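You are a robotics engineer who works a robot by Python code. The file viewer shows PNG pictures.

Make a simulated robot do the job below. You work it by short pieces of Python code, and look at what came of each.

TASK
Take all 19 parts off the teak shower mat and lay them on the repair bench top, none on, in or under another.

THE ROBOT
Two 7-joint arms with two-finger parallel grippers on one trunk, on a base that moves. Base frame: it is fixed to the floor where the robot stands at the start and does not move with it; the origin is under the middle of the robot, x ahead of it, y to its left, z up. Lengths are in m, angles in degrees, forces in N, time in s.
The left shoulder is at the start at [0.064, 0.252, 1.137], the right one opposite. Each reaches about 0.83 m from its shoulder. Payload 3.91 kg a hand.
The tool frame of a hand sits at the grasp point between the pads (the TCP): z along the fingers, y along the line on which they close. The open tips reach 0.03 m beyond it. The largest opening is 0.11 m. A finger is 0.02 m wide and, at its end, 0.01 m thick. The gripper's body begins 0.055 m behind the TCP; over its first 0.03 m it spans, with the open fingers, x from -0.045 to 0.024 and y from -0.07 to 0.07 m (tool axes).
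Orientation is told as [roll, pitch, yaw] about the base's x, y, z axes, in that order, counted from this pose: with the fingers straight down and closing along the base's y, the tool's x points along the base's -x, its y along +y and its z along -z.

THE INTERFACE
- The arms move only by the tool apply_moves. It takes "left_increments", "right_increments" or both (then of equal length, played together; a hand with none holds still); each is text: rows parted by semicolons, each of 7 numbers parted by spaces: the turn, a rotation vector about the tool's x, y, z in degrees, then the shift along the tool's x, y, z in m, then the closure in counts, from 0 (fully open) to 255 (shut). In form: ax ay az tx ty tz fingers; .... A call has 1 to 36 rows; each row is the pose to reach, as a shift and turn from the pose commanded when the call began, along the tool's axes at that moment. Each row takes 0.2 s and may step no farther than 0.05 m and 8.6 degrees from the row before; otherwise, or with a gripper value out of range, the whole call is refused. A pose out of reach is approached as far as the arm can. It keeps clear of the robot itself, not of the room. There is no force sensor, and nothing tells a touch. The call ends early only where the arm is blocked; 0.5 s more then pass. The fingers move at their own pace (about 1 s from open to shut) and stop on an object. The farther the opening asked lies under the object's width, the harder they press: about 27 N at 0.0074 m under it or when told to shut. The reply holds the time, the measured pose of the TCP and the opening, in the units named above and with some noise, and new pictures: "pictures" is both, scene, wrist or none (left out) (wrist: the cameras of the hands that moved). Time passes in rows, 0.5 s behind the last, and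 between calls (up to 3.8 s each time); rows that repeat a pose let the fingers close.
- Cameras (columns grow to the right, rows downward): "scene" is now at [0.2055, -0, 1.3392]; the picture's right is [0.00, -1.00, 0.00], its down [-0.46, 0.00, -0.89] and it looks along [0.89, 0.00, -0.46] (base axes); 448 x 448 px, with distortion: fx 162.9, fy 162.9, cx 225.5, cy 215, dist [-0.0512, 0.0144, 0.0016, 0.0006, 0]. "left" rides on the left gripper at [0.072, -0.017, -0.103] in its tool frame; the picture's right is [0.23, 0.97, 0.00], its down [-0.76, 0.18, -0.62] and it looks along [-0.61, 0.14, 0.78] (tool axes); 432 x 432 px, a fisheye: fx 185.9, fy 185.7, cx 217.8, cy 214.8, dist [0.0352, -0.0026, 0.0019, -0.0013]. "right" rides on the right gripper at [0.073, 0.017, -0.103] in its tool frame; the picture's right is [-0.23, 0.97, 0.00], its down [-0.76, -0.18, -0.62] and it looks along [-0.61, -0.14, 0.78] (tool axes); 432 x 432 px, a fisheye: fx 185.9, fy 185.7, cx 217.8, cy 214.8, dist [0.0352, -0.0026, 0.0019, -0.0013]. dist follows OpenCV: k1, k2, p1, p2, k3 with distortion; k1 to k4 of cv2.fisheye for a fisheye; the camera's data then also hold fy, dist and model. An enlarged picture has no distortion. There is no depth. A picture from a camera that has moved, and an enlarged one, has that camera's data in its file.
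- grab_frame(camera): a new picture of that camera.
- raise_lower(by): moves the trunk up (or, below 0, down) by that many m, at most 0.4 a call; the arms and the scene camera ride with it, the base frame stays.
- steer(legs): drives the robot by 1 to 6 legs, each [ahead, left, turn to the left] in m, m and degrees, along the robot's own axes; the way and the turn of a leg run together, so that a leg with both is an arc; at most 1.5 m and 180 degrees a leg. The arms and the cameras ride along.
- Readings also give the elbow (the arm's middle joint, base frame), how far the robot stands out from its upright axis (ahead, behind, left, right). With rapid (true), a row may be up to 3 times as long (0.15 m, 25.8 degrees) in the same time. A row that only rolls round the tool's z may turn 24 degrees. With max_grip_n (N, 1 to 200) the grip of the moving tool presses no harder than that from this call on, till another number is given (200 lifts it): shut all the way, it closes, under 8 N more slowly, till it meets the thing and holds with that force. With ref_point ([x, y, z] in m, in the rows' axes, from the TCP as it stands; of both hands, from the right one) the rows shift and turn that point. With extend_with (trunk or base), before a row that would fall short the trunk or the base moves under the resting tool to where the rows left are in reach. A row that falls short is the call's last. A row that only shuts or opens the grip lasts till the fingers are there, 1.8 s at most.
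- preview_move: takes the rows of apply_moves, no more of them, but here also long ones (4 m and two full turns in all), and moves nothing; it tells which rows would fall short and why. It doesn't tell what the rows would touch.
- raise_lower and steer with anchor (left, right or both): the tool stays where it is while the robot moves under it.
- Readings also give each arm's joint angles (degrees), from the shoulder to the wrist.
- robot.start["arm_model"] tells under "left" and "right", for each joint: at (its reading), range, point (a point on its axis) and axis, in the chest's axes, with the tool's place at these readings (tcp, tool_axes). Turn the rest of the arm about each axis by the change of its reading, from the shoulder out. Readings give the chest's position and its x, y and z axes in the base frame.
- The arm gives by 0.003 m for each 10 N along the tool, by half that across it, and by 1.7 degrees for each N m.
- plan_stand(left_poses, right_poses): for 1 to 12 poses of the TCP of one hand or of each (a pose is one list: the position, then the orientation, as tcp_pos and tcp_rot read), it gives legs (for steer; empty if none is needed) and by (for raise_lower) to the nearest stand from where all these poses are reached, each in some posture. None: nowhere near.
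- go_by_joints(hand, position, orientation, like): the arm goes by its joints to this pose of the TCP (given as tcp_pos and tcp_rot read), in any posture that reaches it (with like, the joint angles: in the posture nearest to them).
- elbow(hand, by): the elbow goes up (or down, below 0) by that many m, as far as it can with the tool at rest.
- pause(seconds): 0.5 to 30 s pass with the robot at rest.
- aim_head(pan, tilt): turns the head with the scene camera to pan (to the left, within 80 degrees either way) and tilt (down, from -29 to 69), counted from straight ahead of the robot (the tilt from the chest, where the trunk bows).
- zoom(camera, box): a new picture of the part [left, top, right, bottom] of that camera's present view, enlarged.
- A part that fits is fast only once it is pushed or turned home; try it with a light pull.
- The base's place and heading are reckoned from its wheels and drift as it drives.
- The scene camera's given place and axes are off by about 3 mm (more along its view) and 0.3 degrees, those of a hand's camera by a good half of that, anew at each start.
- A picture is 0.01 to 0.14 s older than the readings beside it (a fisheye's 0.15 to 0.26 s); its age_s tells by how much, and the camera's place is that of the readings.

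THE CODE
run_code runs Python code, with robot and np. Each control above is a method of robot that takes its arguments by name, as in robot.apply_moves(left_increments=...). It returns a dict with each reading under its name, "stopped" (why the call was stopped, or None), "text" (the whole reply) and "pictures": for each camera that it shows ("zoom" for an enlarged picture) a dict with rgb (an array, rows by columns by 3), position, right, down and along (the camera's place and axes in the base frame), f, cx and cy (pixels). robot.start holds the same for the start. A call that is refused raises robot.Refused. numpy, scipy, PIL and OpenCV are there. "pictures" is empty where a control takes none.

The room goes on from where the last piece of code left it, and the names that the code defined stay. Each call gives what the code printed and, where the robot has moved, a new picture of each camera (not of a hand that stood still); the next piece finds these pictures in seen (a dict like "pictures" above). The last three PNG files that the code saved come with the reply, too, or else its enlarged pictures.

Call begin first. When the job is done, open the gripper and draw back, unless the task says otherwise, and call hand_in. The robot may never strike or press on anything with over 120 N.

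Request:
begin()

```text
The code runs in /workdir/runs/start0.
clock: 0.0
left_tcp_pos: [0.3268, 0.2825, 1.3035]
left_tcp_rot: [0.0, 0.0, 0.0]
left_opening: 0.1101
left_joint angles: [22.5, 135.9, 45.4, 103.4, 145.9, -105.2, 43.1]
left_elbow: [0.1047, 0.4694, 1.3867]
right_tcp_pos: [0.3663, -0.0018, 1.3067]
right_tcp_rot: [-0.1, -0.1, 0.1]
right_opening: 0.1101
right_joint angles: [155.0, 7.9, -72.7, 79.1, -53.3, 115.2, -94.4]
right_elbow: [0.3202, -0.2694, 1.3507]
trunk travel left (down, up): [-0.4, 0.114]
robot x, y, heading: [-0.0, -0.0001, -0.0]
stands out: [0.416, 0.291, 0.549, 0.341]
chest position: [0.0454, -0.0, 1.1452]
chest axes: [[0.8926, 0.0, -0.4508], [0.0, 1.0, 0.0], [0.4508, 0.0, 0.8926]]
head pan, tilt: [0.0, 27.5]
at 0 s; pictures: scene, right, left
```

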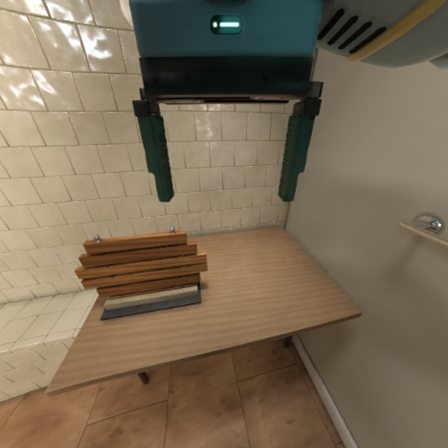

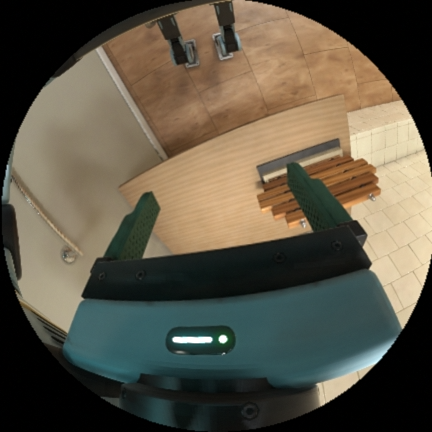

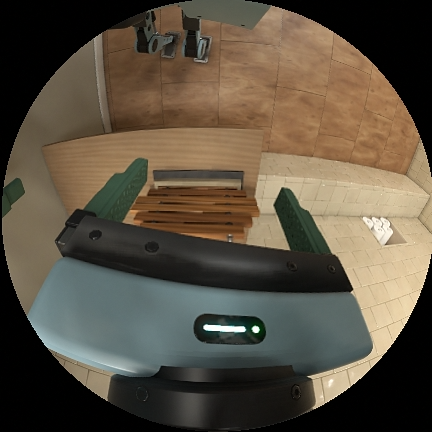

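```python
import json
print({k:(v if k not in('pictures','text') else None) for k,v in robot.start.items()})
r=robot.zoom(camera='scene',box=[60,195,230,365])
p=r['pictures']['zoom']
print({k:v for k,v in p.items() if k!='rgb'},p['rgb'].shape)
r=robot.zoom(camera='scene',box=[75,210,150,285])
r=robot.zoom(camera='scene',box=[140,210,215,285])
```

```text
{'stopped': None, 'text': None, 'clock': 0.0, 'left_tcp_pos': [0.3268, 0.2825, 1.3035], 'left_tcp_rot': [0.0, 0.0, 0.0], 'left_opening': 0.1101, 'left_joint angles': [22.5, 135.9, 45.4, 103.4, 145.9, -105.2, 43.1], 'left_elbow': [0.1047, 0.4694, 1.3867], 'right_tcp_pos': [0.3663, -0.0018, 1.3067], 'right_tcp_rot': [-0.1, -0.1, 0.1], 'right_opening': 0.1101, 'right_joint angles': [155.0, 7.9, -72.7, 79.1, -53.3, 115.2, -94.4], 'right_elbow': [0.3202, -0.2694, 1.3507], 'trunk travel left (down, up)': [-0.4, 0.114], 'robot x, y, heading': [-0.0, -0.0001, -0.0], 'stands out': [0.416, 0.291, 0.549, 0.341], 'chest position': [0.0454, -0.0, 1.1452], 'chest axes': [[0.8926, 0.0, -0.4508], [0.0, 1.0, 0.0], [0.4508, 0.0, 0.8926]], 'head pan, tilt': [0.0, 27.5], 'pictures': None, 'arm_model': {'left': {'at': [22.49, 135.94, 45.39, 103.42, 145.93, -105.18, 43.08], 'range': [[-66.0, 170.0], [-23.0, 147.0], [-147.0, 147.0], [2.0, 144.0], [-164.0, 164.0], [-115.0, 115.0], [-172.0, 172.0]], 'point': [[0.02, 0.182, 0.0], [0.02, 0.252, 0.0], [-0.0074, 0.3214, 0.0663], [-0.0577, 0.4681, 0.2428], [-0.0123, 0.42, 0.3215], [0.0944, 0.2824, 0.4368], [0.1192, 0.2823, 0.3877]], 'axis': [[0.0, -1.0, 0.0], [0.924, 0.0, 0.3825], [0.2749, -0.6954, -0.664], [0.8446, 0.5047, -0.1789], [-0.5108, 0.659, -0.5521], [-0.6096, -0.7305, -0.308], [-0.4513, 0.0004, 0.8924]], 'slides': [False, False, False, False, False, False, False], 'tcp': [0.1801, 0.2823,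 0.2672], 'tool_axes': [[-0.8924, -0.0001, -0.4513], [0.0001, 1.0, -0.0004], [0.4513, -0.0004, -0.8924]]}, 'right': {'at': [154.98, 7.94, -72.74, 79.08, -53.29, 115.16, -94.42], 'range': [[-66.0, 170.0], [-23.0, 147.0], [-147.0, 147.0], [2.0, 144.0], [-164.0, 164.0], [-115.0, 115.0], [-172.0, 172.0]], 'point': [[0.02, -0.182, 0.0], [0.02, -0.252, 0.0], [0.0618, -0.2658, 0.0896], [0.153, -0.2696, 0.306], [0.1538, -0.1903, 0.3715], [0.1266, -0.0018, 0.4573], [0.1515, -0.0018, 0.4082]], 'axis': [[0.0, -1.0, 0.0], [0.9062, 0.0, -0.4229], [0.4188, -0.1382, 0.8975], [-0.8827, -0.2939, 0.3667], [-0.1299, 0.9025, 0.4107], [-0.8897, 0.0767, -0.45], [0.4513, -0.0001, -0.8923]], 'slides': [False, False, False, False, False, False, False], 'tcp': [0.2124, -0.0018, 0.2877], 'tool_axes': [[-0.8923, -0.0003, -0.4513], [-0.0003, 1.0, -0.0002], [0.4513, -0.0001, -0.8923]]}}}
{'position': array([ 0.2055, -0.    ,  1.3392]), 'right': array([ 0., -1.,  0.]), 'down': array([-0.4615,  0.    , -0.8872]), 'along': array([ 0.8872,  0.    , -0.4615]), 'f': 410.9, 'cx': 436.5, 'cy': 53.7, 'age_s': 0.043} (448, 448, 3)
at 0 s; pictures: 002_zoom.png, 003_zoom.png, 004_zoom.png
```

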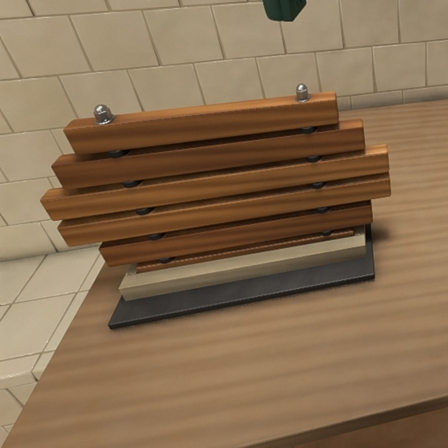

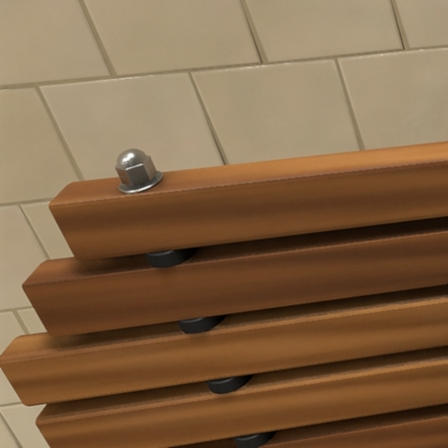

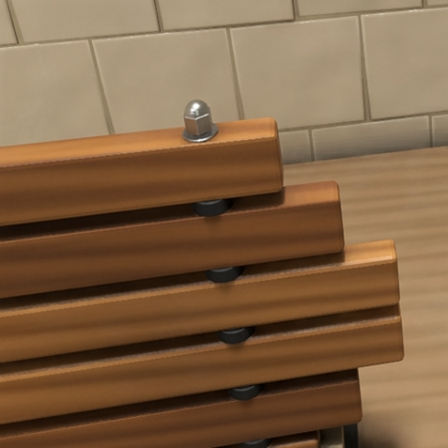

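```python
lib = r'''
import numpy as np, cv2
from PIL import Image
from scipy.spatial.transform import Rotation as Rot
R0=np.diag([-1.,1,-1])
def rpy2R(r): return Rot.from_euler('xyz',r,degrees=True).as_matrix()@R0
def R2rpy(R): return Rot.from_matrix(R@R0.T).as_euler('xyz',degrees=True)
def meta(p): return {k:(np.round(v,4).tolist() if isinstance(v,np.ndarray) else v) for k,v in p.items() if k!='rgb'}
def Rcam(p): return np.array([p['right'],p['down'],p['along']]).T
def ray(p,u,v):
    fx=p['f']; fy=p.get('fy',fx)
    K=np.array([[fx,0,p['cx']],[0,fy,p['cy']],[0,0,1.]])
    d=p.get('dist',None)
    if d is None: x=np.array([(u-p['cx'])/fx,(v-p['cy'])/fy,1.])
    elif 'fish' in str(p.get('model','')):
        a=np.array([(u-p['cx'])/fx,(v-p['cy'])/fy]); td=np.linalg.norm(a); t=td
        for i in range(20): t=td/(1+d[0]*t**2+d[1]*t**4+d[2]*t**6+d[3]*t**8)
        x=np.r_[a/max(td,1e-9)*np.sin(t),np.cos(t)]
    else:
        q=cv2.undistortPointsIter(np.array([[[u,v]]],float),K,np.array(d,float),None,None,(3,100,1e-9))[0,0]; x=np.r_[q,1.]
    w=Rcam(p)@x
    return np.array(p['position'],float),w/np.linalg.norm(w)
def proj(p,X):
    X=np.atleast_2d(np.array(X,float)); c=(X-np.array(p['position']))@Rcam(p)
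    fx=p['f']; fy=p.get('fy',fx); d=p.get('dist',None)
    if d is not None and 'fish' in str(p.get('model','')):
        r=np.linalg.norm(c[:,:2],axis=1); t=np.arctan2(r,c[:,2]); td=t*(1+d[0]*t**2+d[1]*t**4+d[2]*t**6+d[3]*t**8)
        a=c[:,:2]/np.maximum(r,1e-9)[:,None]*td[:,None]
    else:
        a=c[:,:2]/c[:,2:]
        if d is not None:
            x,y=a.T; r2=x*x+y*y; k=1+d[0]*r2+d[1]*r2**2+d[4]*r2**3
            a=np.c_[x*k+2*d[2]*x*y+d[3]*(r2+2*x*x), y*k+d[2]*(r2+2*y*y)+2*d[3]*x*y]
    o=np.c_[a[:,0]*fx+p['cx'],a[:,1]*fy+p['cy']]
    return o[0] if len(o)==1 else o
def tri(obs):
    A=np.zeros((3,3)); b=np.zeros(3); rs=[ray(*o) for o in obs]
    for o,d in rs:
        M=np.eye(3)-np.outer(d,d); A+=M; b+=M@o
    X=np.linalg.solve(A,b)
    return X,[round(float(np.linalg.norm((np.eye(3)-np.outer(d,d))@(X-o))),4) for o,d in rs]
def onz(p,u,v,z):
    o,d=ray(p,u,v); return o+d*(z-o[2])/d[2]
def save(img,name,s=1):
    im=Image.fromarray(np.asarray(img).astype(np.uint8))
    if s!=1: im=im.resize((int(im.width*s),int(im.height*s)),Image.BICUBIC)
    im.save(name)
'''
open('lib.py','w').write(lib)
exec(lib)
np.set_printoptions(precision=4,suppress=True,linewidth=160)
S0=robot.start['pictures']
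for k in S0: print(k,meta(S0[k]))
zl=robot.zoom(camera='left',box=[125,140,275,290])['pictures']['zoom']
zr=robot.zoom(camera='right',box=[245,115,395,265])['pictures']['zoom']
zs=robot.zoom(camera='scene',box=[60,195,230,365])['pictures']['zoom']
print(meta(zl),meta(zr),meta(zs))
```

```text
scene {'position': [0.2055, -0.0, 1.3392], 'right': [0.0, -1.0, 0.0], 'down': [-0.4615, 0.0, -0.8872], 'along': [0.8872, 0.0, -0.4615], 'f': 162.9, 'cx': 225.5, 'cy': 215.0, 'fy': 162.9, 'dist': [-0.0512, 0.0144, 0.0016, 0.0006, 0.0], 'model': 'radial', 'age_s': 0.043}
right {'position': [0.2917, 0.0154, 1.4104], 'right': [0.228, 0.9736, 0.0001], 'down': [0.7611, -0.1783, 0.6237], 'along': [0.6072, -0.1422, -0.7817], 'f': 185.9, 'cx': 217.8, 'cy': 214.8, 'fy': 185.7, 'dist': [0.0352, -0.0026, 0.0019, -0.0013], 'model': 'fisheye', 'age_s': 0.184}
left {'position': [0.2552, 0.2659, 1.4055], 'right': [-0.2269, 0.9739, 0.0012], 'down': [0.7613, 0.1767, 0.6238], 'along': [0.6073, 0.1425, -0.7816], 'f': 185.9, 'cx': 217.8, 'cy': 214.8, 'fy': 185.7, 'dist': [0.0352, -0.0026, 0.0019, -0.0013], 'model': 'fisheye', 'age_s': 0.224}
{'position': [0.2552, 0.2659, 1.4055], 'right': [-0.2269, 0.9739, 0.0012], 'down': [0.7613, 0.1767, 0.6238], 'along': [0.6073, 0.1425, -0.7816], 'f': 467.8, 'cx': 271.3, 'cy': 215.2, 'age_s': 0.224} {'position': [0.2917, 0.0154, 1.4104], 'right': [0.228, 0.9736, 0.0001], 'down': [0.7611, -0.1783, 0.6237], 'along': [0.6072, -0.1422, -0.7817], 'f': 310.8, 'cx': -46.2, 'cy': 289.9, 'age_s': 0.184} {'position': [0.2055, -0.0, 1.3392], 'right': [0.0, -1.0, 0.0], 'down': [-0.4615, 0.0, -0.8872], 'along': [0.8872, 0.0, -0.4615], 'f': 410.9, 'cx': 436.5, 'cy': 53.7, 'age_s': 0.043}
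at 0 s; pictures: 005_zoom.png, 006_zoom.png, 007_zoom.png
```

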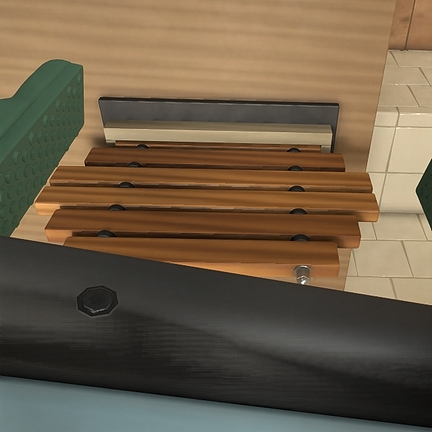

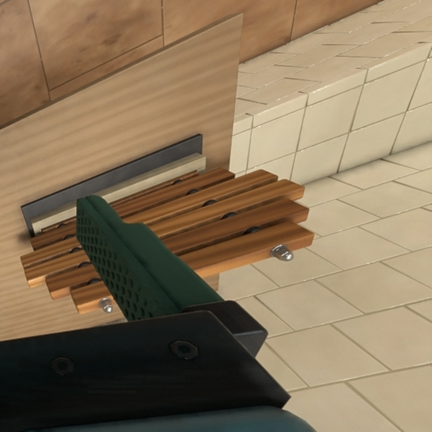

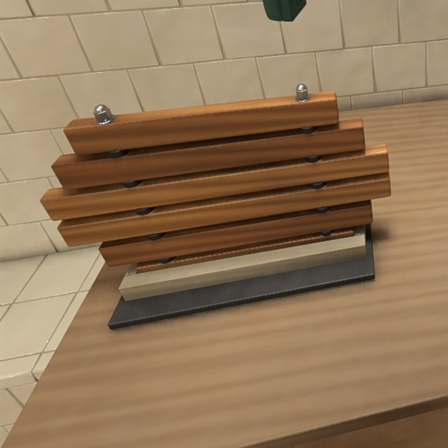

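```python
print('nutL',tri([(zs,101,106),(zr,290,257)]))
print('nutR',tri([(zs,302,84),(zr,107,311)]))
print('plateFL',tri([(zs,108,326),(zr,202,134),(zl,339,103)]))
print('plateFR',tri([(zs,374,276),(zr,21,207),(zl,99,97)]))
print('benchFL',tri([(S0['scene'],47,390),(S0['right'],343,95),(S0['left'],265,128)]))
print('benchFR',tri([(S0['scene'],362,314),(S0['right'],118,187),(S0['left'],43,146)]))
for z in (0.75,0.8,0.85): print(z,[onz(S0['scene'],u,v,z) for u,v in [(47,390),(362,314),(285,229)]])
save(S0['scene']['rgb'],'a.png',2)
```

```text
nutL (array([0.6169, 0.4059, 1.054 ]), [0.0004, 0.0004])
nutR (array([0.6554, 0.1708, 1.0615]), [0.0017, 0.0017])
plateFL (array([0.5218, 0.4308, 0.7764]), [0.004, 0.0062, 0.0025])
plateFR (array([0.5919, 0.0917, 0.7735]), [0.0028, 0.0042, 0.0018])
benchFL (array([0.3541, 0.4552, 0.7637]), [0.0022, 0.008, 0.0084])
benchFR (array([ 0.5566, -0.511 ,  0.7367]), [0.0021, 0.0014, 0.001])
0.75 [array([0.3584, 0.4635, 0.75  ]), array([ 0.5504, -0.5023,  0.75  ]), array([ 1.1335, -0.4024,  0.75  ])]
0.8 [array([0.3454, 0.4242, 0.8   ]), array([ 0.5212, -0.4597,  0.8   ]), array([ 1.0547, -0.3683,  0.8   ])]
0.85 [array([0.3325, 0.3849, 0.85  ]), array([ 0.4919, -0.4171,  0.85  ]), array([ 0.976 , -0.3341,  0.85  ])]
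at 0 s; pictures: a.png
```

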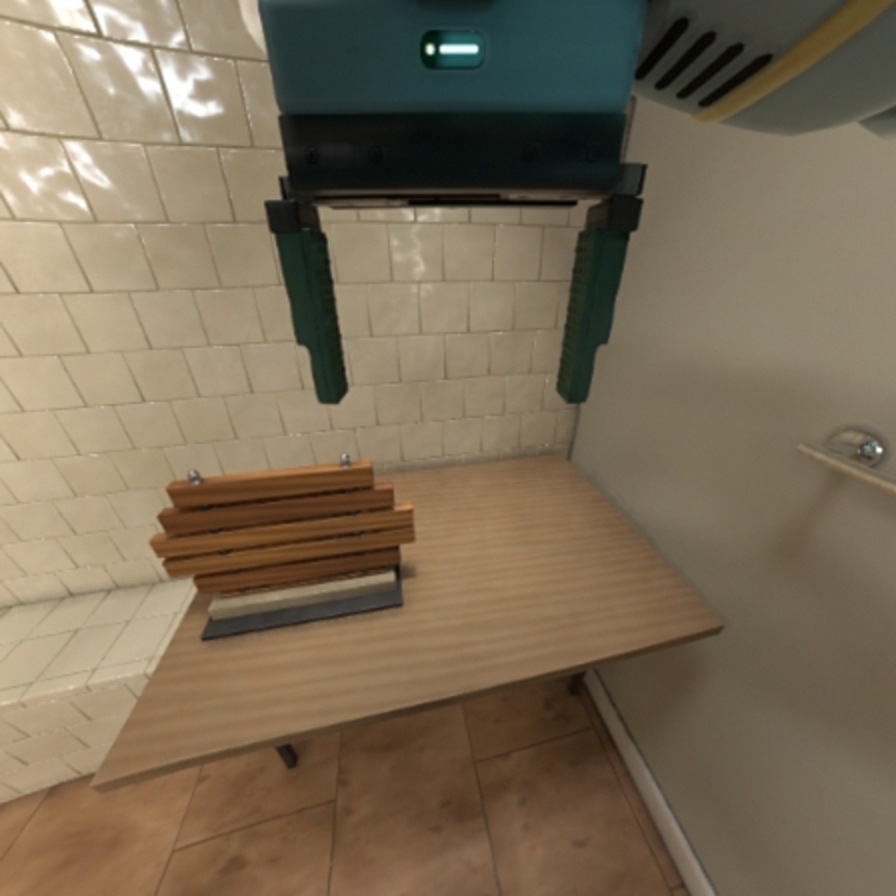

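```python
r=robot.aim_head(pan=0,tilt=69); a=r['pictures']['scene']; print(r['text'])
r=robot.aim_head(pan=-60,tilt=30); b=r['pictures']['scene']
r=robot.aim_head(pan=60,tilt=40); c=r['pictures']['scene']
save(a['rgb'],'a.png',2);save(b['rgb'],'b.png',2);save(c['rgb'],'c.png',2)
r=robot.aim_head(pan=0,tilt=35)
print(robot.plan_stand(left_poses=[[0.617,0.406,1.08,0,0,11]],right_poses=[[0.655,0.171,1.08,0,0,11]]))
```

```text
clock: 1.1
left_tcp_pos: [0.3268, 0.2825, 1.3035]
left_tcp_rot: [0.0, 0.0, 0.0]
left_opening: 0.1101
left_joint angles: [22.5, 135.9, 45.4, 103.4, 145.9, -105.2, 43.1]
left_elbow: [0.1047, 0.4694, 1.3867]
right_tcp_pos: [0.3662, -0.0018, 1.3067]
right_tcp_rot: [-0.1, -0.1, 0.1]
right_opening: 0.1101
right_joint angles: [155.0, 7.9, -72.7, 79.1, -53.3, 115.2, -94.4]
right_elbow: [0.3202, -0.2694, 1.3507]
trunk travel left (down, up): [-0.4, 0.114]
robot x, y, heading: [-0.0, -0.0001, -0.0]
stands out: [0.416, 0.291, 0.549, 0.341]
chest position: [0.0454, -0.0, 1.1452]
chest axes: [[0.8926, 0.0, -0.4508], [0.0, 1.0, 0.0], [0.4508, 0.0, 0.8926]]
head pan, tilt: [0.0, 34.1]
cut short: leg 1
{'stopped': None, 'text': 'legs: [[0.15, 0.225, 0.0]]\nby: 0.0', 'legs': [[0.15, 0.225, 0.0]], 'by': 0.0, 'pictures': {}}
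at 4 s; pictures: scene, a.png, b.png, c.png
```

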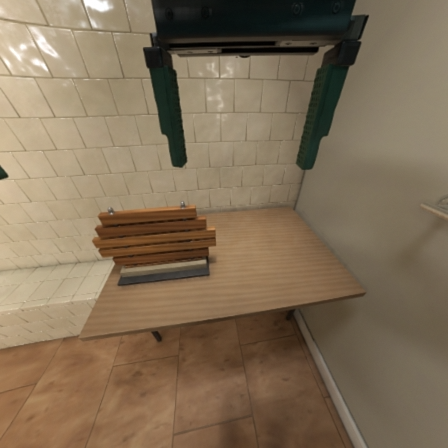

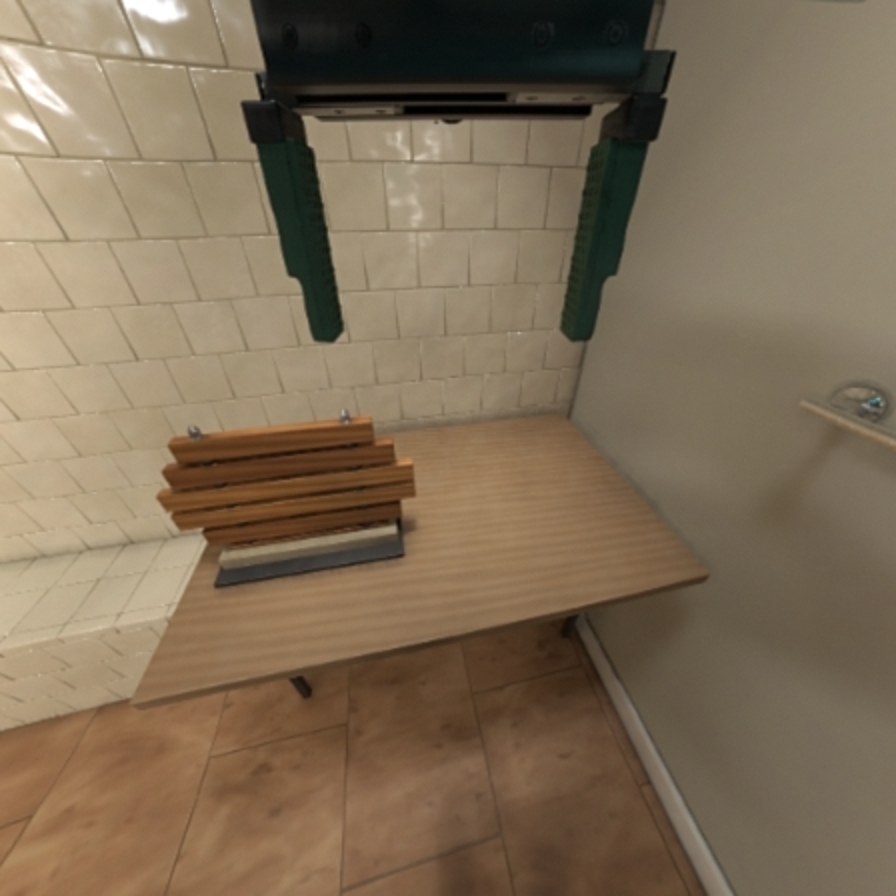

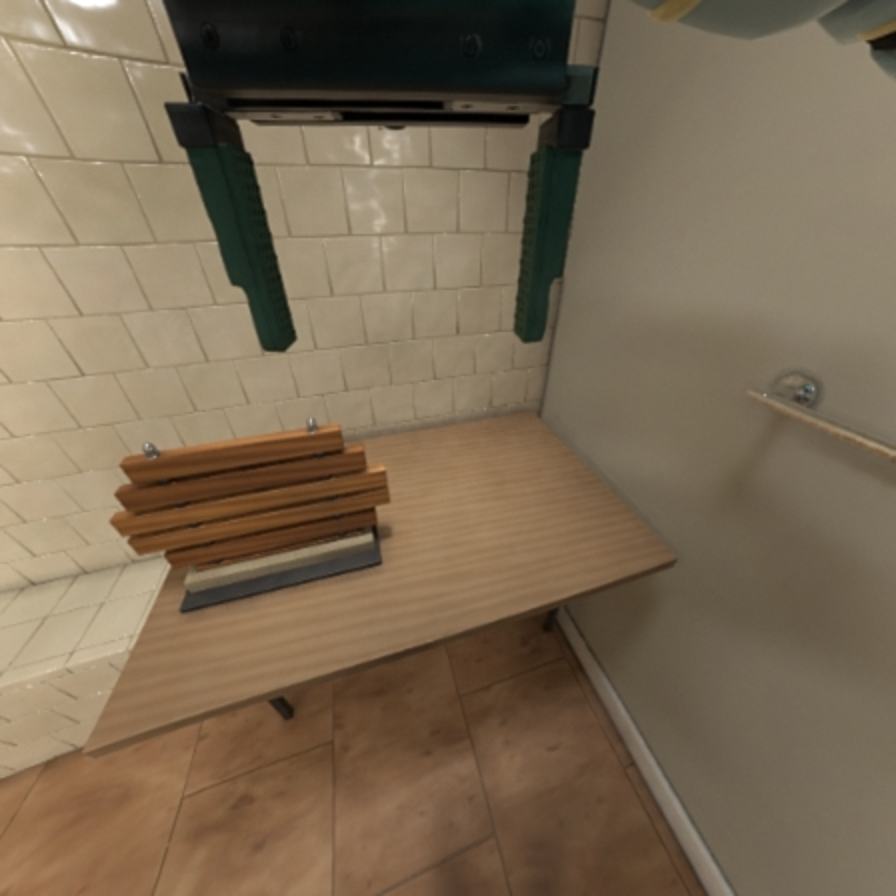

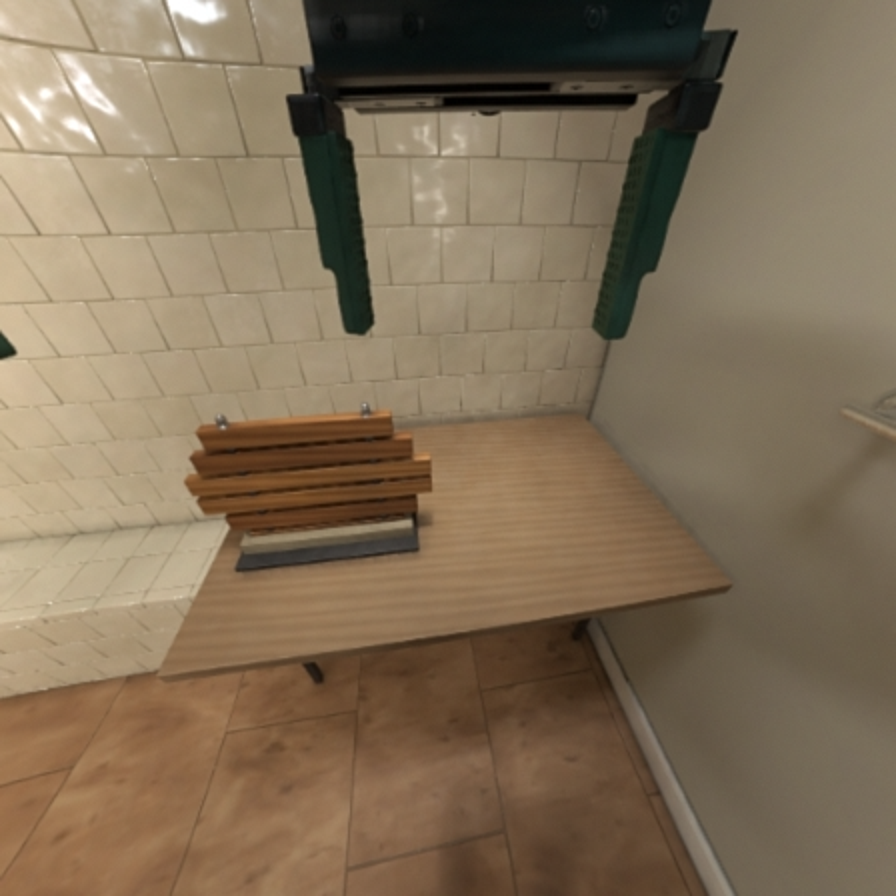

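```python
lib2 = r'''
LAST={}
CMD={}
GRIP={'left':0,'right':0}
def upd(r):
    for k,v in r.items():
        if k not in('pictures',): LAST[k]=v
    return r
def meas(h): return np.array(LAST[h+'_tcp_pos'],float), rpy2R(LAST[h+'_tcp_rot'])
def sync(h=None):
    for k in ([h] if h else ['left','right']): CMD[k]=meas(k)
def g_of(w): return int(np.clip(round(255*(1-w/0.11)),0,255))
def brief(h):
    print(h,'t',LAST['clock'],'pos',LAST[h+'_tcp_pos'],'rot',LAST[h+'_tcp_rot'],'open',LAST[h+'_opening'],'q',LAST[h+'_joint angles'],'elb',LAST[h+'_elbow'],'stop',LAST.get('stopped'))
def interp(p0,Ra,p1,Rb,step=0.04,astep=8.0,nmin=1):
    rv=Rot.from_matrix(Ra.T@Rb).as_rotvec()
    n=int(max(nmin,np.ceil(np.linalg.norm(p1-p0)/step-1e-9),np.ceil(np.degrees(np.linalg.norm(rv))/astep-1e-9)))
    return [(p0+(p1-p0)*i/n, Ra@Rot.from_rotvec(rv*i/n).as_matrix()) for i in range(1,n+1)]
def rows_txt(h,seq):
    p0,Ra=CMD[h]; out=[]
    for p,R,g in seq:
        rv=np.degrees(Rot.from_matrix(Ra.T@R).as_rotvec()); t=Ra.T@(p-p0)
        out.append('%.3f %.3f %.3f %.5f %.5f %.5f %d'%(*rv,*t,g))
    return '; '.join(out)
def play(h,seq,**kw):
    r=None
    for i in range(0,len(seq),36):
        s=seq[i:i+36]
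        r=upd(robot.apply_moves(**{h+'_increments':rows_txt(h,s)},**kw))
        GRIP[h]=s[-1][2]
        extra=[l for l in r['text'].split('\n') if any(w in l.lower() for w in ('short','block','stop','reach'))]
        if r['stopped'] or extra:
            print('!!',r['stopped'],extra); sync(h); r['bad']=True; return r
        CMD[h]=(s[-1][0].copy(),s[-1][1].copy())
    return r
def mkseq(h,wps,step=0.04,astep=8.0):
    p,R=CMD[h]; g=GRIP[h]; seq=[]
    for w in wps:
        p1=p if w.get('p') is None else np.array(w['p'],float)
        if 'd' in w: p1=p1+np.array(w['d'],float)
        R1=R if w.get('R') is None else w['R']
        g=w.get('g',g)
        seq+=[(a,b,g) for a,b in interp(p,R,p1,R1,w.get('step',step),w.get('astep',astep),w.get('n',1))]
        p,R=p1,R1
    return seq
def go(h,*wps,step=0.04,astep=8.0,**kw):
    return play(h,mkseq(h,wps,step,astep),**kw)
def prev(h,*wps):
    seq=mkseq(h,wps,0.15,25)
    return robot.preview_move(**{h+'_increments':rows_txt(h,seq[:36])})['text']
def joints(h,p,R,like=None):
    kw={} if like is None else {'like':list(map(float,like))}
    r=upd(robot.go_by_joints(hand=h,position=[float(x) for x in p],orientation=[float(x) for x in R2rpy(R)],**kw))
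    sync(h); return r
def snap(cam): return robot.grab_frame(camera=cam)['pictures'][cam]
def zoom(cam,box): return robot.zoom(camera=cam,box=[int(round(b)) for b in box])['pictures']['zoom']
'''
open('lib2.py','w').write(lib2); exec(lib2)
upd(robot.pause(seconds=0.5)); sync()
print(prev('right',dict(p=[0.36,-0.16,1.15],R=rpy2R([0,0,0]))))
print(prev('left',dict(p=[0.40,0.30,1.2],R=rpy2R([0,0,0]))))
```

```text
every row is in reach
every row is in reach
at 5 s; pictures: scene
```

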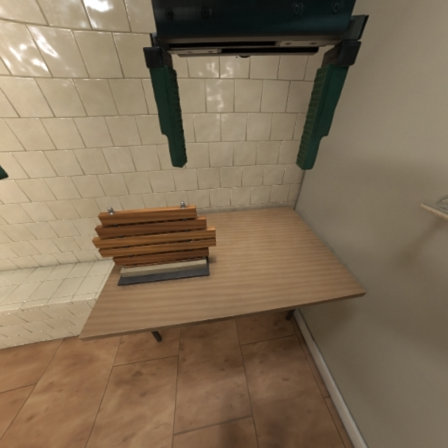

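```python
r=go('right',dict(p=[0.38,-0.16,1.12],R=rpy2R([0,0,0]))); brief('right'); print(r['text'])
r=robot.aim_head(pan=0,tilt=69); a=r['pictures']['scene']; print(r['head pan, tilt'])
r=robot.aim_head(pan=-60,tilt=30); b=r['pictures']['scene']; print(r['head pan, tilt'])
r=robot.aim_head(pan=60,tilt=40); c=r['pictures']['scene']; print(r['head pan, tilt'])
save(a['rgb'],'a.png',1.5);save(b['rgb'],'b.png',1.5);save(c['rgb'],'c.png',1.5)
upd(robot.aim_head(pan=0,tilt=35));
```

```text
right t 6.7 pos [0.3789, -0.1596, 1.1184] rot [-0.1, -0.1, 0.2] open 0.1101 q [139.3, 42.0, -82.6, 120.4, -63.9, 100.2, -98.2] elb [0.307, -0.4517, 1.243] stop None
clock: 6.7
left_tcp_pos: [0.3268, 0.283, 1.3035]
left_tcp_rot: [-0.1, 0.0, 0.0]
left_opening: 0.1101
left_joint angles: [22.6, 136.0, 45.4, 103.3, 146.0, -105.3, 43.1]
left_elbow: [0.1047, 0.4694, 1.3867]
right_tcp_pos: [0.3789, -0.1596, 1.1184]
right_tcp_rot: [-0.1, -0.1, 0.2]
right_opening: 0.1101
right_joint angles: [139.3, 42.0, -82.6, 120.4, -63.9, 100.2, -98.2]
right_elbow: [0.307, -0.4517, 1.243]
right joints allow a turn about the tool's z of: [280.0, -80.0]
trunk travel left (down, up): [-0.4, 0.114]
robot x, y, heading: [-0.0, -0.0, -0.0]
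stands out: [0.423, 0.291, 0.549, 0.519]
chest position: [0.0458, 0.0009, 1.1445]
chest axes: [[0.8921, -0.0001, -0.4519], [0.0, 1.0, -0.0003], [0.4519, 0.0003, 0.8921]]
head pan, tilt: [3.4, 34.6]
[0.1, 68.8]
[-60.1, 29.9]
[60.1, 40.1]
at 14 s; pictures: scene, right, a.png, b.png, c.png
```

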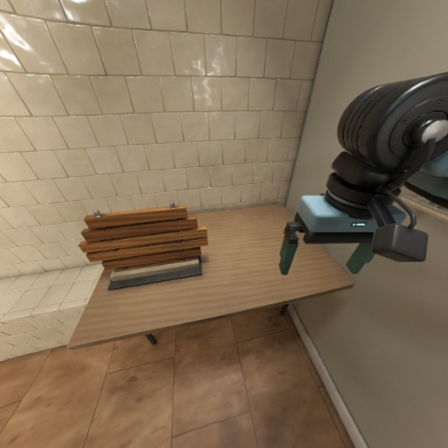

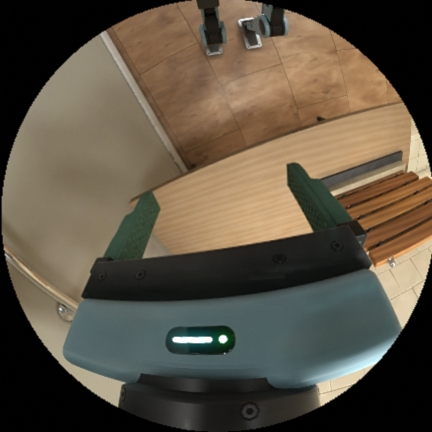

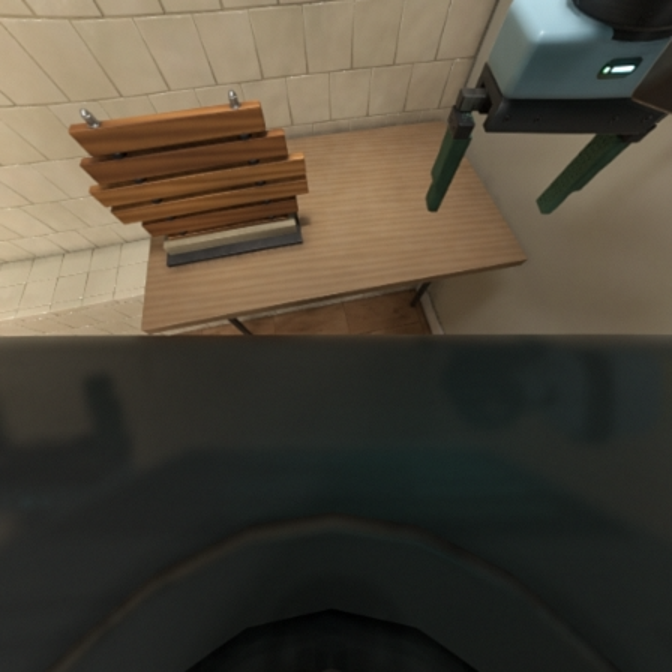

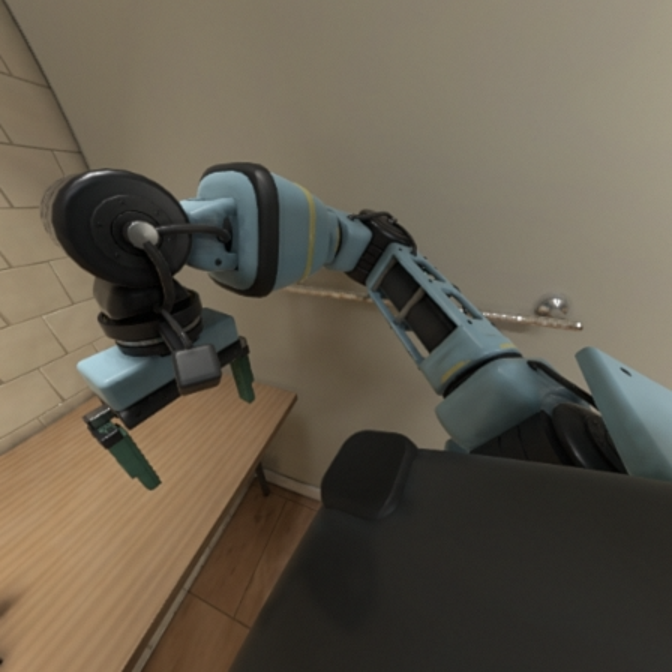

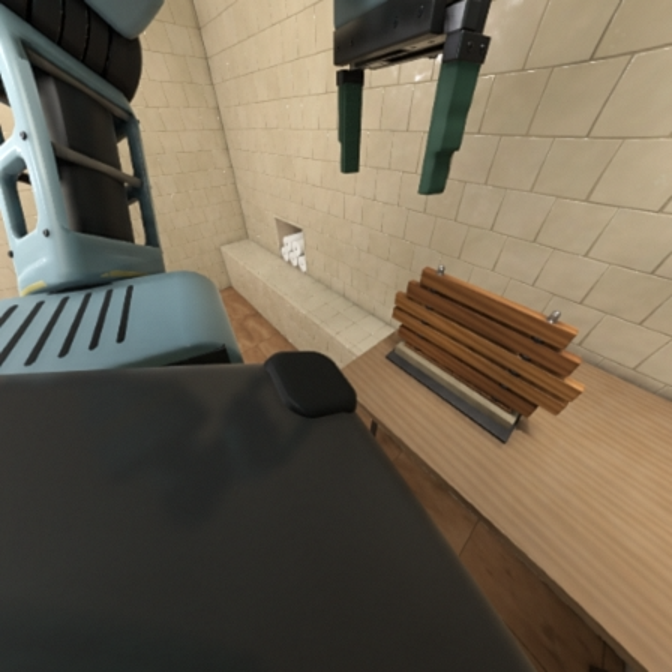

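```python
r=upd(robot.steer(legs=[[0,0,11.2],[0.12,0.10,0]])); print(r['text']); sync()
r=upd(robot.raise_lower(by=0.06)); print(r['text']); sync()
```

```text
clock: 16.6
left_tcp_pos: [0.3687, 0.4609, 1.302]
left_tcp_rot: [0.0, 0.0, 11.0]
left_opening: 0.1101
left_joint angles: [22.6, 136.0, 45.4, 103.3, 146.0, -105.3, 43.1]
left_elbow: [0.1109, 0.6008, 1.3898]
right_tcp_pos: [0.5001, 0.0374, 1.1187]
right_tcp_rot: [0.0, 0.0, 10.8]
right_opening: 0.1101
right_joint angles: [139.4, 41.9, -82.5, 120.3, -63.8, 100.3, -98.1]
right_elbow: [0.4851, -0.2626, 1.2419]
trunk travel left (down, up): [-0.399, 0.115]
robot x, y, heading: [0.0982, 0.1257, 10.9]
stands out: [0.424, 0.291, 0.549, 0.519]
chest position: [0.1468, 0.1309, 1.1446]
chest axes: [[0.8758, 0.1689, -0.4522], [-0.1895, 0.9819, -0.0003], [0.444, 0.086, 0.8919]]
head pan, tilt: [0.0, 35.0]
clock: 17.9
left_tcp_pos: [0.3686, 0.4612, 1.3603]
left_tcp_rot: [0.0, 0.2, 11.0]
left_opening: 0.1101
left_joint angles: [15.5, 140.3, 38.5, 101.6, 147.0, -100.9, 37.6]
left_elbow: [0.0978, 0.5806, 1.4668]
right_tcp_pos: [0.5019, 0.0374, 1.178]
right_tcp_rot: [0.2, -0.1, 10.9]
right_opening: 0.1101
right_joint angles: [111.4, 36.8, -61.7, 117.2, -73.5, 115.0, -95.4]
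right_elbow: [0.5021, -0.2375, 1.2268]
trunk travel left (down, up): [-0.459, 0.055]
robot x, y, heading: [0.0984, 0.1259, 10.9]
stands out: [0.429, 0.28, 0.531, 0.505]
chest position: [0.123, 0.1264, 1.2106]
chest axes: [[0.928, 0.1791, -0.3267], [-0.1895, 0.9819, 0.0], [0.3208, 0.0619, 0.9451]]
head pan, tilt: [0.0, 35.0]
at 18 s; pictures: scene, right, left
```

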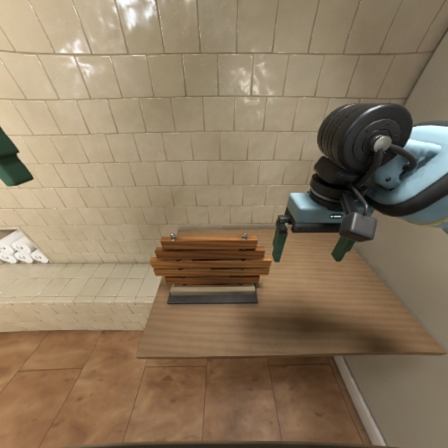

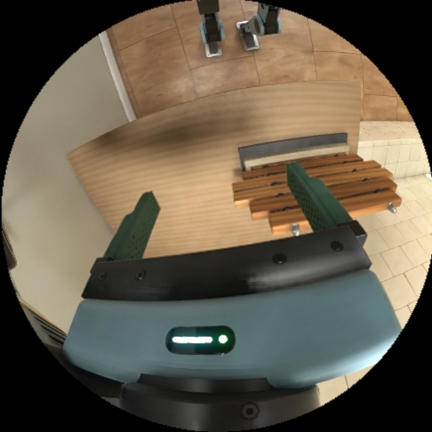

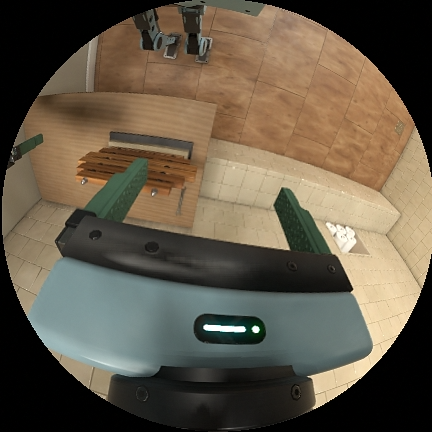

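```python
z1=zoom('left',[135,165,215,245])
z2=zoom('scene',[145,215,275,345])
z3=zoom('right',[260,190,332,262])
```

```text
at 18 s; pictures: 027_zoom.png, 028_zoom.png, 029_zoom.png
```

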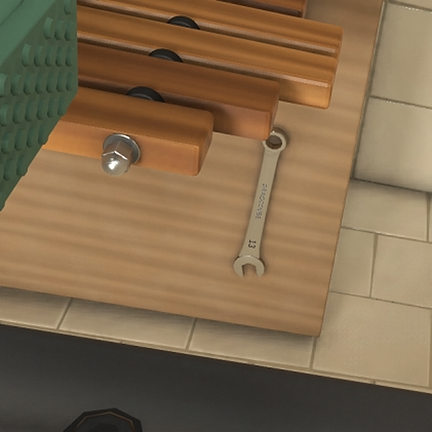

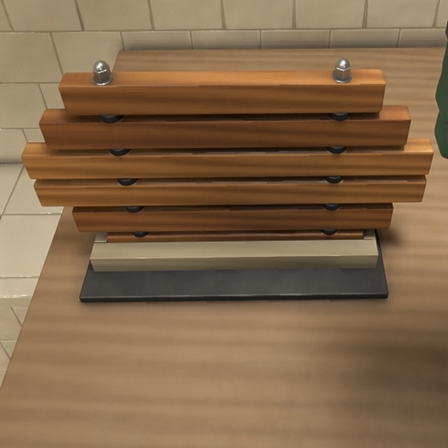

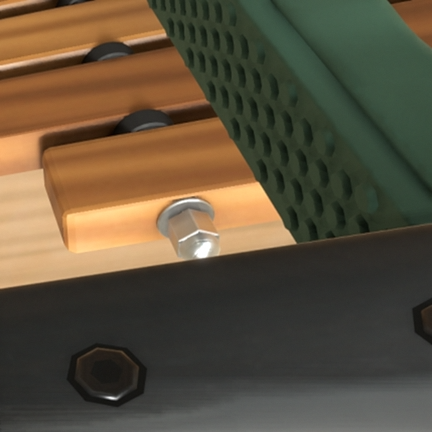

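```python
lib3=r'''
from scipy.optimize import least_squares
AM=robot.start['arm_model']
def chest():
    return np.array(LAST['chest position']), np.array(LAST['chest axes']).T
def fk(h,q,ch=None,pts=False):
    m=AM[h]; R=np.eye(3); t=np.zeros(3); P=[]
    for i in range(7):
        a=np.array(m['axis'][i]); a=a/np.linalg.norm(a); c=np.array(m['point'][i])
        P.append(R@c+t)
        Ri=Rot.from_rotvec(a*np.radians(q[i]-m['at'][i])).as_matrix()
        t=t+R@(c-Ri@c); R=R@Ri
    cp,cR=ch or chest()
    p=cp+cR@(R@np.array(m['tcp'])+t); Rt=cR@R@np.array(m['tool_axes']).T
    if pts: return p,Rt,[cp+cR@x for x in P]
    return p,Rt
def ik(h,p,R,q0,ch=None,w=1e-4,margin=3):
    rg=np.array(AM[h]['range'],float); lo,hi=rg[:,0]+margin,rg[:,1]-margin
    q0=np.clip(q0,lo+.01,hi-.01)
    def f(q):
        a,b=fk(h,q,ch); return np.r_[(a-p),0.2*Rot.from_matrix(b.T@R).as_rotvec(),w*np.radians(q-q0)]
    s=least_squares(f,q0,bounds=(lo,hi),x_scale=50,max_nfev=60)
    return s.x,np.linalg.norm(s.fun[:6])
def iks(h,p,R,n=12,ch=None,seed=0):
    rs=np.random.RandomState(seed); rg=np.array(AM[h]['range'],float); out=[]
    for i in range(n):
        q,e=ik(h,np.array(p,float),R,rg[:,0]+(rg[:,1]-rg[:,0])*(0.15+0.7*rs.rand(7)),ch)
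        if e<1.5e-3: out.append(q)
    return out
'''
open('lib3.py','w').write(lib3); exec(lib3)
for h in ('left','right'):
    p,R,P=fk(h,LAST[h+'_joint angles'],pts=True); print(p,R2rpy(R),LAST[h+'_tcp_pos'],LAST[h+'_tcp_rot'],np.array(P))
for h,p in (('left',[0.617,0.406,1.075]),('right',[0.655,0.171,1.075]),('right',[0.636,0.288,1.06]),('left',[0.636,0.288,1.06])):
    print(h,p)
    for q in iks(h,p,rpy2R([0,0,11]),10): print(np.round(q),fk(h,q,pts=True)[2][3])
```

```text
[0.368  0.4612 1.362 ] [-0.0527  0.2296 11.0219] [0.3686, 0.4612, 1.3603] [0.0, 0.2, 11.0] [[0.1071 0.3087 1.2041]
 [0.0938 0.3774 1.2041]
 [0.0865 0.4409 1.2807]
 [0.0957 0.5797 1.4701]
 [0.1852 0.5532 1.5131]
 [0.3688 0.4616 1.5521]
 [0.3686 0.4614 1.4971]]
[0.5015 0.0374 1.1782] [ 0.1946  0.0847 10.9243] [0.5019, 0.0374, 1.178] [0.2, -0.1, 10.9] [[ 0.176  -0.0487  1.2041]
 [ 0.1893 -0.1175  1.2041]
 [ 0.2791 -0.161   1.2073]
 [ 0.4995 -0.2391  1.2298]
 [ 0.52   -0.1513  1.2793]
 [ 0.5019  0.0368  1.3682]
 [ 0.5019  0.037   1.3132]]
left [0.617, 0.406, 1.075]
[  98.   26.  -60.   80.   75. -112.   48.] [0.371  0.5581 1.1572]
[ 120.   30.  -96.   80.  -81.   91. -130.] [0.3586 0.5744 1.2566]
[  98.   26.  -60.   80.   75. -112.   48.] [0.371  0.5581 1.1572]
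[  98.   26.  -60.   80.   75. -112.   48.] [0.371  0.5581 1.1572]
[ 104.   29.  -71.   80.  -97.  105. -130.] [0.367  0.5692 1.1871]
right [0.655, 0.171, 1.075]
[  99.   10.  -61.   73.   71. -112.   57.] [ 0.5188 -0.0849  1.1591]
[ 122.   14. -100.   73.  -76.   87. -122.] [ 0.5163 -0.1047  1.2715]
[ 100.   10.  -63.   73.   73. -111.   57.] [ 0.5196 -0.0873  1.1638]
[  99.   10.  -61.   73.   71. -112.   57.] [ 0.5188 -0.0849  1.1591]
[ 107.   13.  -76.   73.  -96.  103. -121.] [ 0.523  -0.1006  1.201 ]
[  99.   10.  -61.   73.   71. -112.   57.] [ 0.5188 -0.0849  1.1591]
[ 101.   11.  -64.   73. -106.  110. -123.] [ 0.5202 -0.0891  1.1676]
right [0.636, 0.288, 1.06]
[ 102.  -10.  -63.   50.   66. -106.   55.] [0.4895 0.0266 1.176 ]
[ 118.   -7.  -98.   50.  -77.   89. -123.] [0.4927 0.0146 1.2506]
[ 105.   -9.  -71.   50.   74. -102.   56.] [0.4934 0.0204 1.1922]
[  96.  -14.  -50.   50.   51. -112.   51.] [0.4792 0.0405 1.1528]
[ 108.   -8.  -76.   50. -100.  100. -123.] [0.495  0.0175 1.2029]
[  96.  -14.  -50.   50.   51. -112.   51.] [0.4792 0.0405 1.1528]
[ 106.   -8.  -73.   50. -103.  101. -123.] [0.4942 0.019  1.1969]
left [0.636, 0.288, 1.06]
[  96.   10.  -60.   73.   68. -112.   55.] [0.4096 0.4697 1.1454]
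[ 120.   14. -100.   73.  -77.   86. -123.] [0.4029 0.4897 1.2634]
[  96.   10.  -60.   73.   68. -112.   55.] [0.4096 0.4697 1.1453]
[  96.   10.  -60.   73.   68. -112.   55.] [0.4096 0.4697 1.1453]
[ 107.   14.  -78.   73.  -96.  100. -122.] [0.4085 0.4897 1.1974]
[  96.   10.  -60.   73.   68. -112.   55.] [0.4096 0.4697 1.1453]
[  99.   11.  -64.   73. -108.  109. -124.] [0.4097 0.4758 1.1568]
at 18 s; pictures: none, as the robot has not moved
```

```python
r=joints('left',[0.56,0.395,1.20],rpy2R([0,0,11]),like=[120,35,-90,90,90,-100,50]); brief('left'); print(r['text'])
r=go('left',dict(p=[0.617,0.406,1.14],R=rpy2R([0,0,11]))); brief('left')
A1=snap('left')
print(proj(A1,[0.617,0.406,1.05]))
u,v=proj(A1,[0.617,0.406,1.05]); ZA1=zoom('left',[u-36,v-36,u+36,v+36])
```

```text
Traceback (most recent call last):
  File "code10", line 1, in <module>
    r=joints('left',[0.56,0.395,1.20],rpy2R([0,0,11]),like=[120,35,-90,90,90,-100,50]); brief('left'); print(r['text'])
Refused: it found no way there; nothing moved
at 18 s; pictures: scene
```

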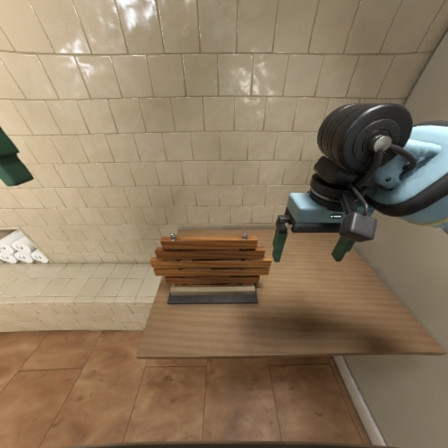

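```python
print(prev('left',dict(p=[0.56,0.395,1.20],R=rpy2R([0,0,11])),dict(p=[0.617,0.406,1.14])))
print(prev('left',dict(p=[0.45,0.45,1.15],R=rpy2R([0,0,11])),dict(p=[0.617,0.406,1.14])))
```

```text
left hand would fall short: row 3 (row 3: joint 2 at its end (1 is at the shoulder); short by 0.063 m and 0.0 degrees; another posture of the arm reaches the last pose; with extend_with the robot looks for a place from which the rows are in reach)
left hand would fall short: row 4 (row 4: joint 2 at its end (1 is at the shoulder); short by 0.024 m and 0.0 degrees; another posture of the arm reaches the last pose; with extend_with the robot looks for a place from which the rows are in reach)
at 18 s; pictures: scene
```

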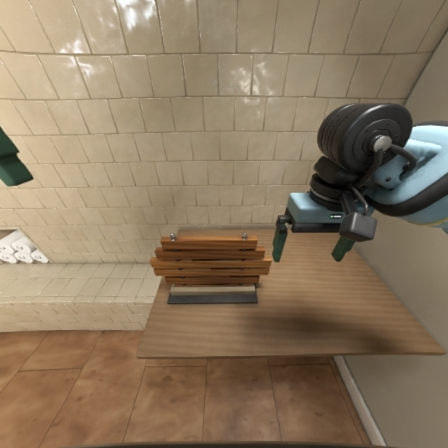

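```python
qa=np.array(LAST['left_joint angles'])
qb,e=ik('left',np.array([0.50,0.50,1.20]),rpy2R([0,0,11]),np.array([125,50,-95,90,100,-100,50.])); print(qb,e)
for s in np.linspace(0,1,7):
    q=qa+(qb-qa)*s; p,R,P=fk('left',q,pts=True); print(np.round(q),p,R2rpy(R),P[3],P[5])
```

```text
[ 132.5765   52.2527  -89.6401   98.5784  107.5404 -106.3226   48.9828] 1.1484649990413749e-08
[  16.  140.   38.  102.  147. -101.   38.] [0.368  0.4612 1.362 ] [-0.0527  0.2296 11.0219] [0.0957 0.5797 1.4701] [0.3688 0.4616 1.5521]
[  35.  126.   17.  101.  140. -102.   39.] [0.3224 0.5819 1.3541] [-11.1793  -4.1939  28.4433] [0.0164 0.6328 1.4053] [0.2929 0.6078 1.54  ]
[  55.  111.   -4.  101.  134. -103.   41.] [0.3034 0.6518 1.2941] [-22.5683  -0.7392  36.6233] [-0.0079  0.6752  1.3167] [0.2581 0.7091 1.4695]
[  74.   96.  -26.  100.  127. -104.   43.] [0.3356 0.6608 1.2244] [-29.2212   4.4936  34.5923] [0.0272 0.703  1.2398] [0.2937 0.7446 1.3897]
[  94.   82.  -47.  100.  121. -105.   45.] [0.3994 0.6187 1.1832] [-28.58     6.7516  26.2462] [0.1039 0.7115 1.205 ] [0.3769 0.709  1.3489]
[ 113.   67.  -68.   99.  114. -105.   47.] [0.4601 0.5534 1.1783] [-18.7531   5.0674  17.1026] [0.1899 0.6967 1.226 ] [0.4573 0.6165 1.3576]
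[ 133.   52.  -90.   99.  108. -106.   49.] [0.5 0.5 1.2] [-0. -0. 11.] [0.2521 0.6573 1.295 ] [0.5001 0.5    1.39  ]
at 18 s; pictures: none, as the robot has not moved
```

```python
for s in (1/3,2/3,1):
    q=qa+(qb-qa)*s; p,R=fk('left',q)
    joints('left',p,R,like=q); brief('left')
print(prev('left',dict(p=[0.617,0.406,1.14],R=rpy2R([0,0,11]))))
```

```text
left t 19.9 pos [0.3055, 0.6511, 1.2929] rot [-22.5, -0.7, 36.4] open 0.1101 q [54.5, 110.1, -3.3, 100.4, 133.4, -103.5, 41.9] elb [-0.0062, 0.678, 1.3114] stop None
left t 21.9 pos [0.3985, 0.6177, 1.181] rot [-28.6, 6.9, 26.2] open 0.1101 q [86.1, 80.8, -40.0, 99.8, 119.7, -105.0, 45.4] elb [0.1017, 0.7137, 1.1999] stop None
left t 24.1 pos [0.4987, 0.5002, 1.2077] rot [-0.2, -0.6, 10.9] open 0.1101 q [131.6, 52.2, -85.7, 98.5, 107.0, -108.7, 49.7] elb [0.2529, 0.6571, 1.2882] stop None
every row is in reach
at 24 s; pictures: scene, left
```

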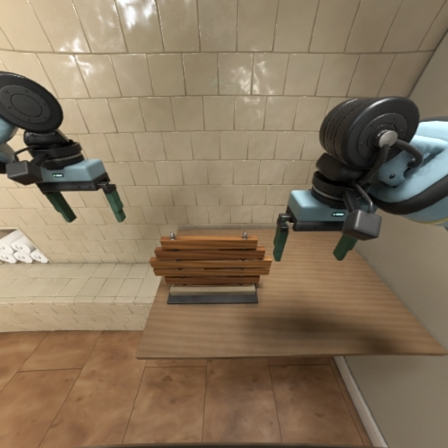

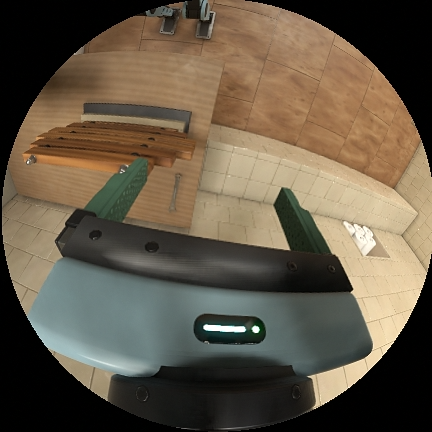

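```python
def zat(cam,X,half=36,base=None):
    b=base or snap(cam)
    u,v=proj(b,X); return zoom(cam,[u-half,v-half,u+half,v+half])
def mont(ps,name,cols=3,s=1,marks=None):
    ims=[np.ascontiguousarray(p['rgb']).copy() for p in ps]
    if s!=1: ims=[cv2.resize(i,None,fx=s,fy=s,interpolation=cv2.INTER_CUBIC) for i in ims]
    if marks is not None:
        for i,p in zip(ims,ps):
            for X in marks:
                u,v=(proj(p,X)+0.5)*s-0.5
                if abs(u)<5000 and abs(v)<5000: cv2.drawMarker(i,(int(round(u)),int(round(v))),(0,255,0),cv2.MARKER_CROSS,9,1)
    H=max(i.shape[0] for i in ims); W=max(i.shape[1] for i in ims); cols=min(cols,len(ims)); rows=(len(ims)+cols-1)//cols
    M=np.zeros((rows*H,cols*W,3),np.uint8)
    for k,i in enumerate(ims): M[(k//cols)*H:(k//cols)*H+i.shape[0],(k%cols)*W:(k%cols)*W+i.shape[1]]=i
    save(M,name)
r=go('left',dict(p=[0.617,0.406,1.125],R=rpy2R([0,0,11]))); brief('left'); print(r['text'])
ZL=[]
ZL.append(zat('left',[0.617,0.406,1.045]))
mont(ZL,'a.png')
```

```text
left t 25.6 pos [0.6166, 0.4057, 1.1248] rot [0.1, 0.0, 11.0] open 0.1101 q [122.8, 29.7, -92.7, 78.2, 100.8, -96.6, 48.9] elb [0.3572, 0.5702, 1.2714] stop None
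clock: 25.6
left_tcp_pos: [0.6166, 0.4057, 1.1248]
left_tcp_rot: [0.1, 0.0, 11.0]
left_opening: 0.1101
left_joint angles: [122.8, 29.7, -92.7, 78.2, 100.8, -96.6, 48.9]
left_elbow: [0.3572, 0.5702, 1.2714]
right_tcp_pos: [0.5012, 0.038, 1.1786]
right_tcp_rot: [0.2, -0.2, 11.0]
right_opening: 0.1101
right_joint angles: [111.6, 36.7, -61.6, 117.2, -73.5, 115.1, -95.4]
right_elbow: [0.5016, -0.2406, 1.2307]
left joints allow a turn about the tool's z of: [220.0, -120.0]
trunk travel left (down, up): [-0.459, 0.055]
robot x, y, heading: [0.0984, 0.1259, 10.9]
stands out: [0.613, 0.28, 0.46, 0.505]
chest position: [0.1229, 0.1264, 1.2096]
chest axes: [[0.9284, 0.1793, -0.3256], [-0.1896, 0.9819, 0.0002], [0.3197, 0.0616, 0.9455]]
head pan, tilt: [0.0, 35.0]
at 26 s; pictures: scene, left, a.png
```

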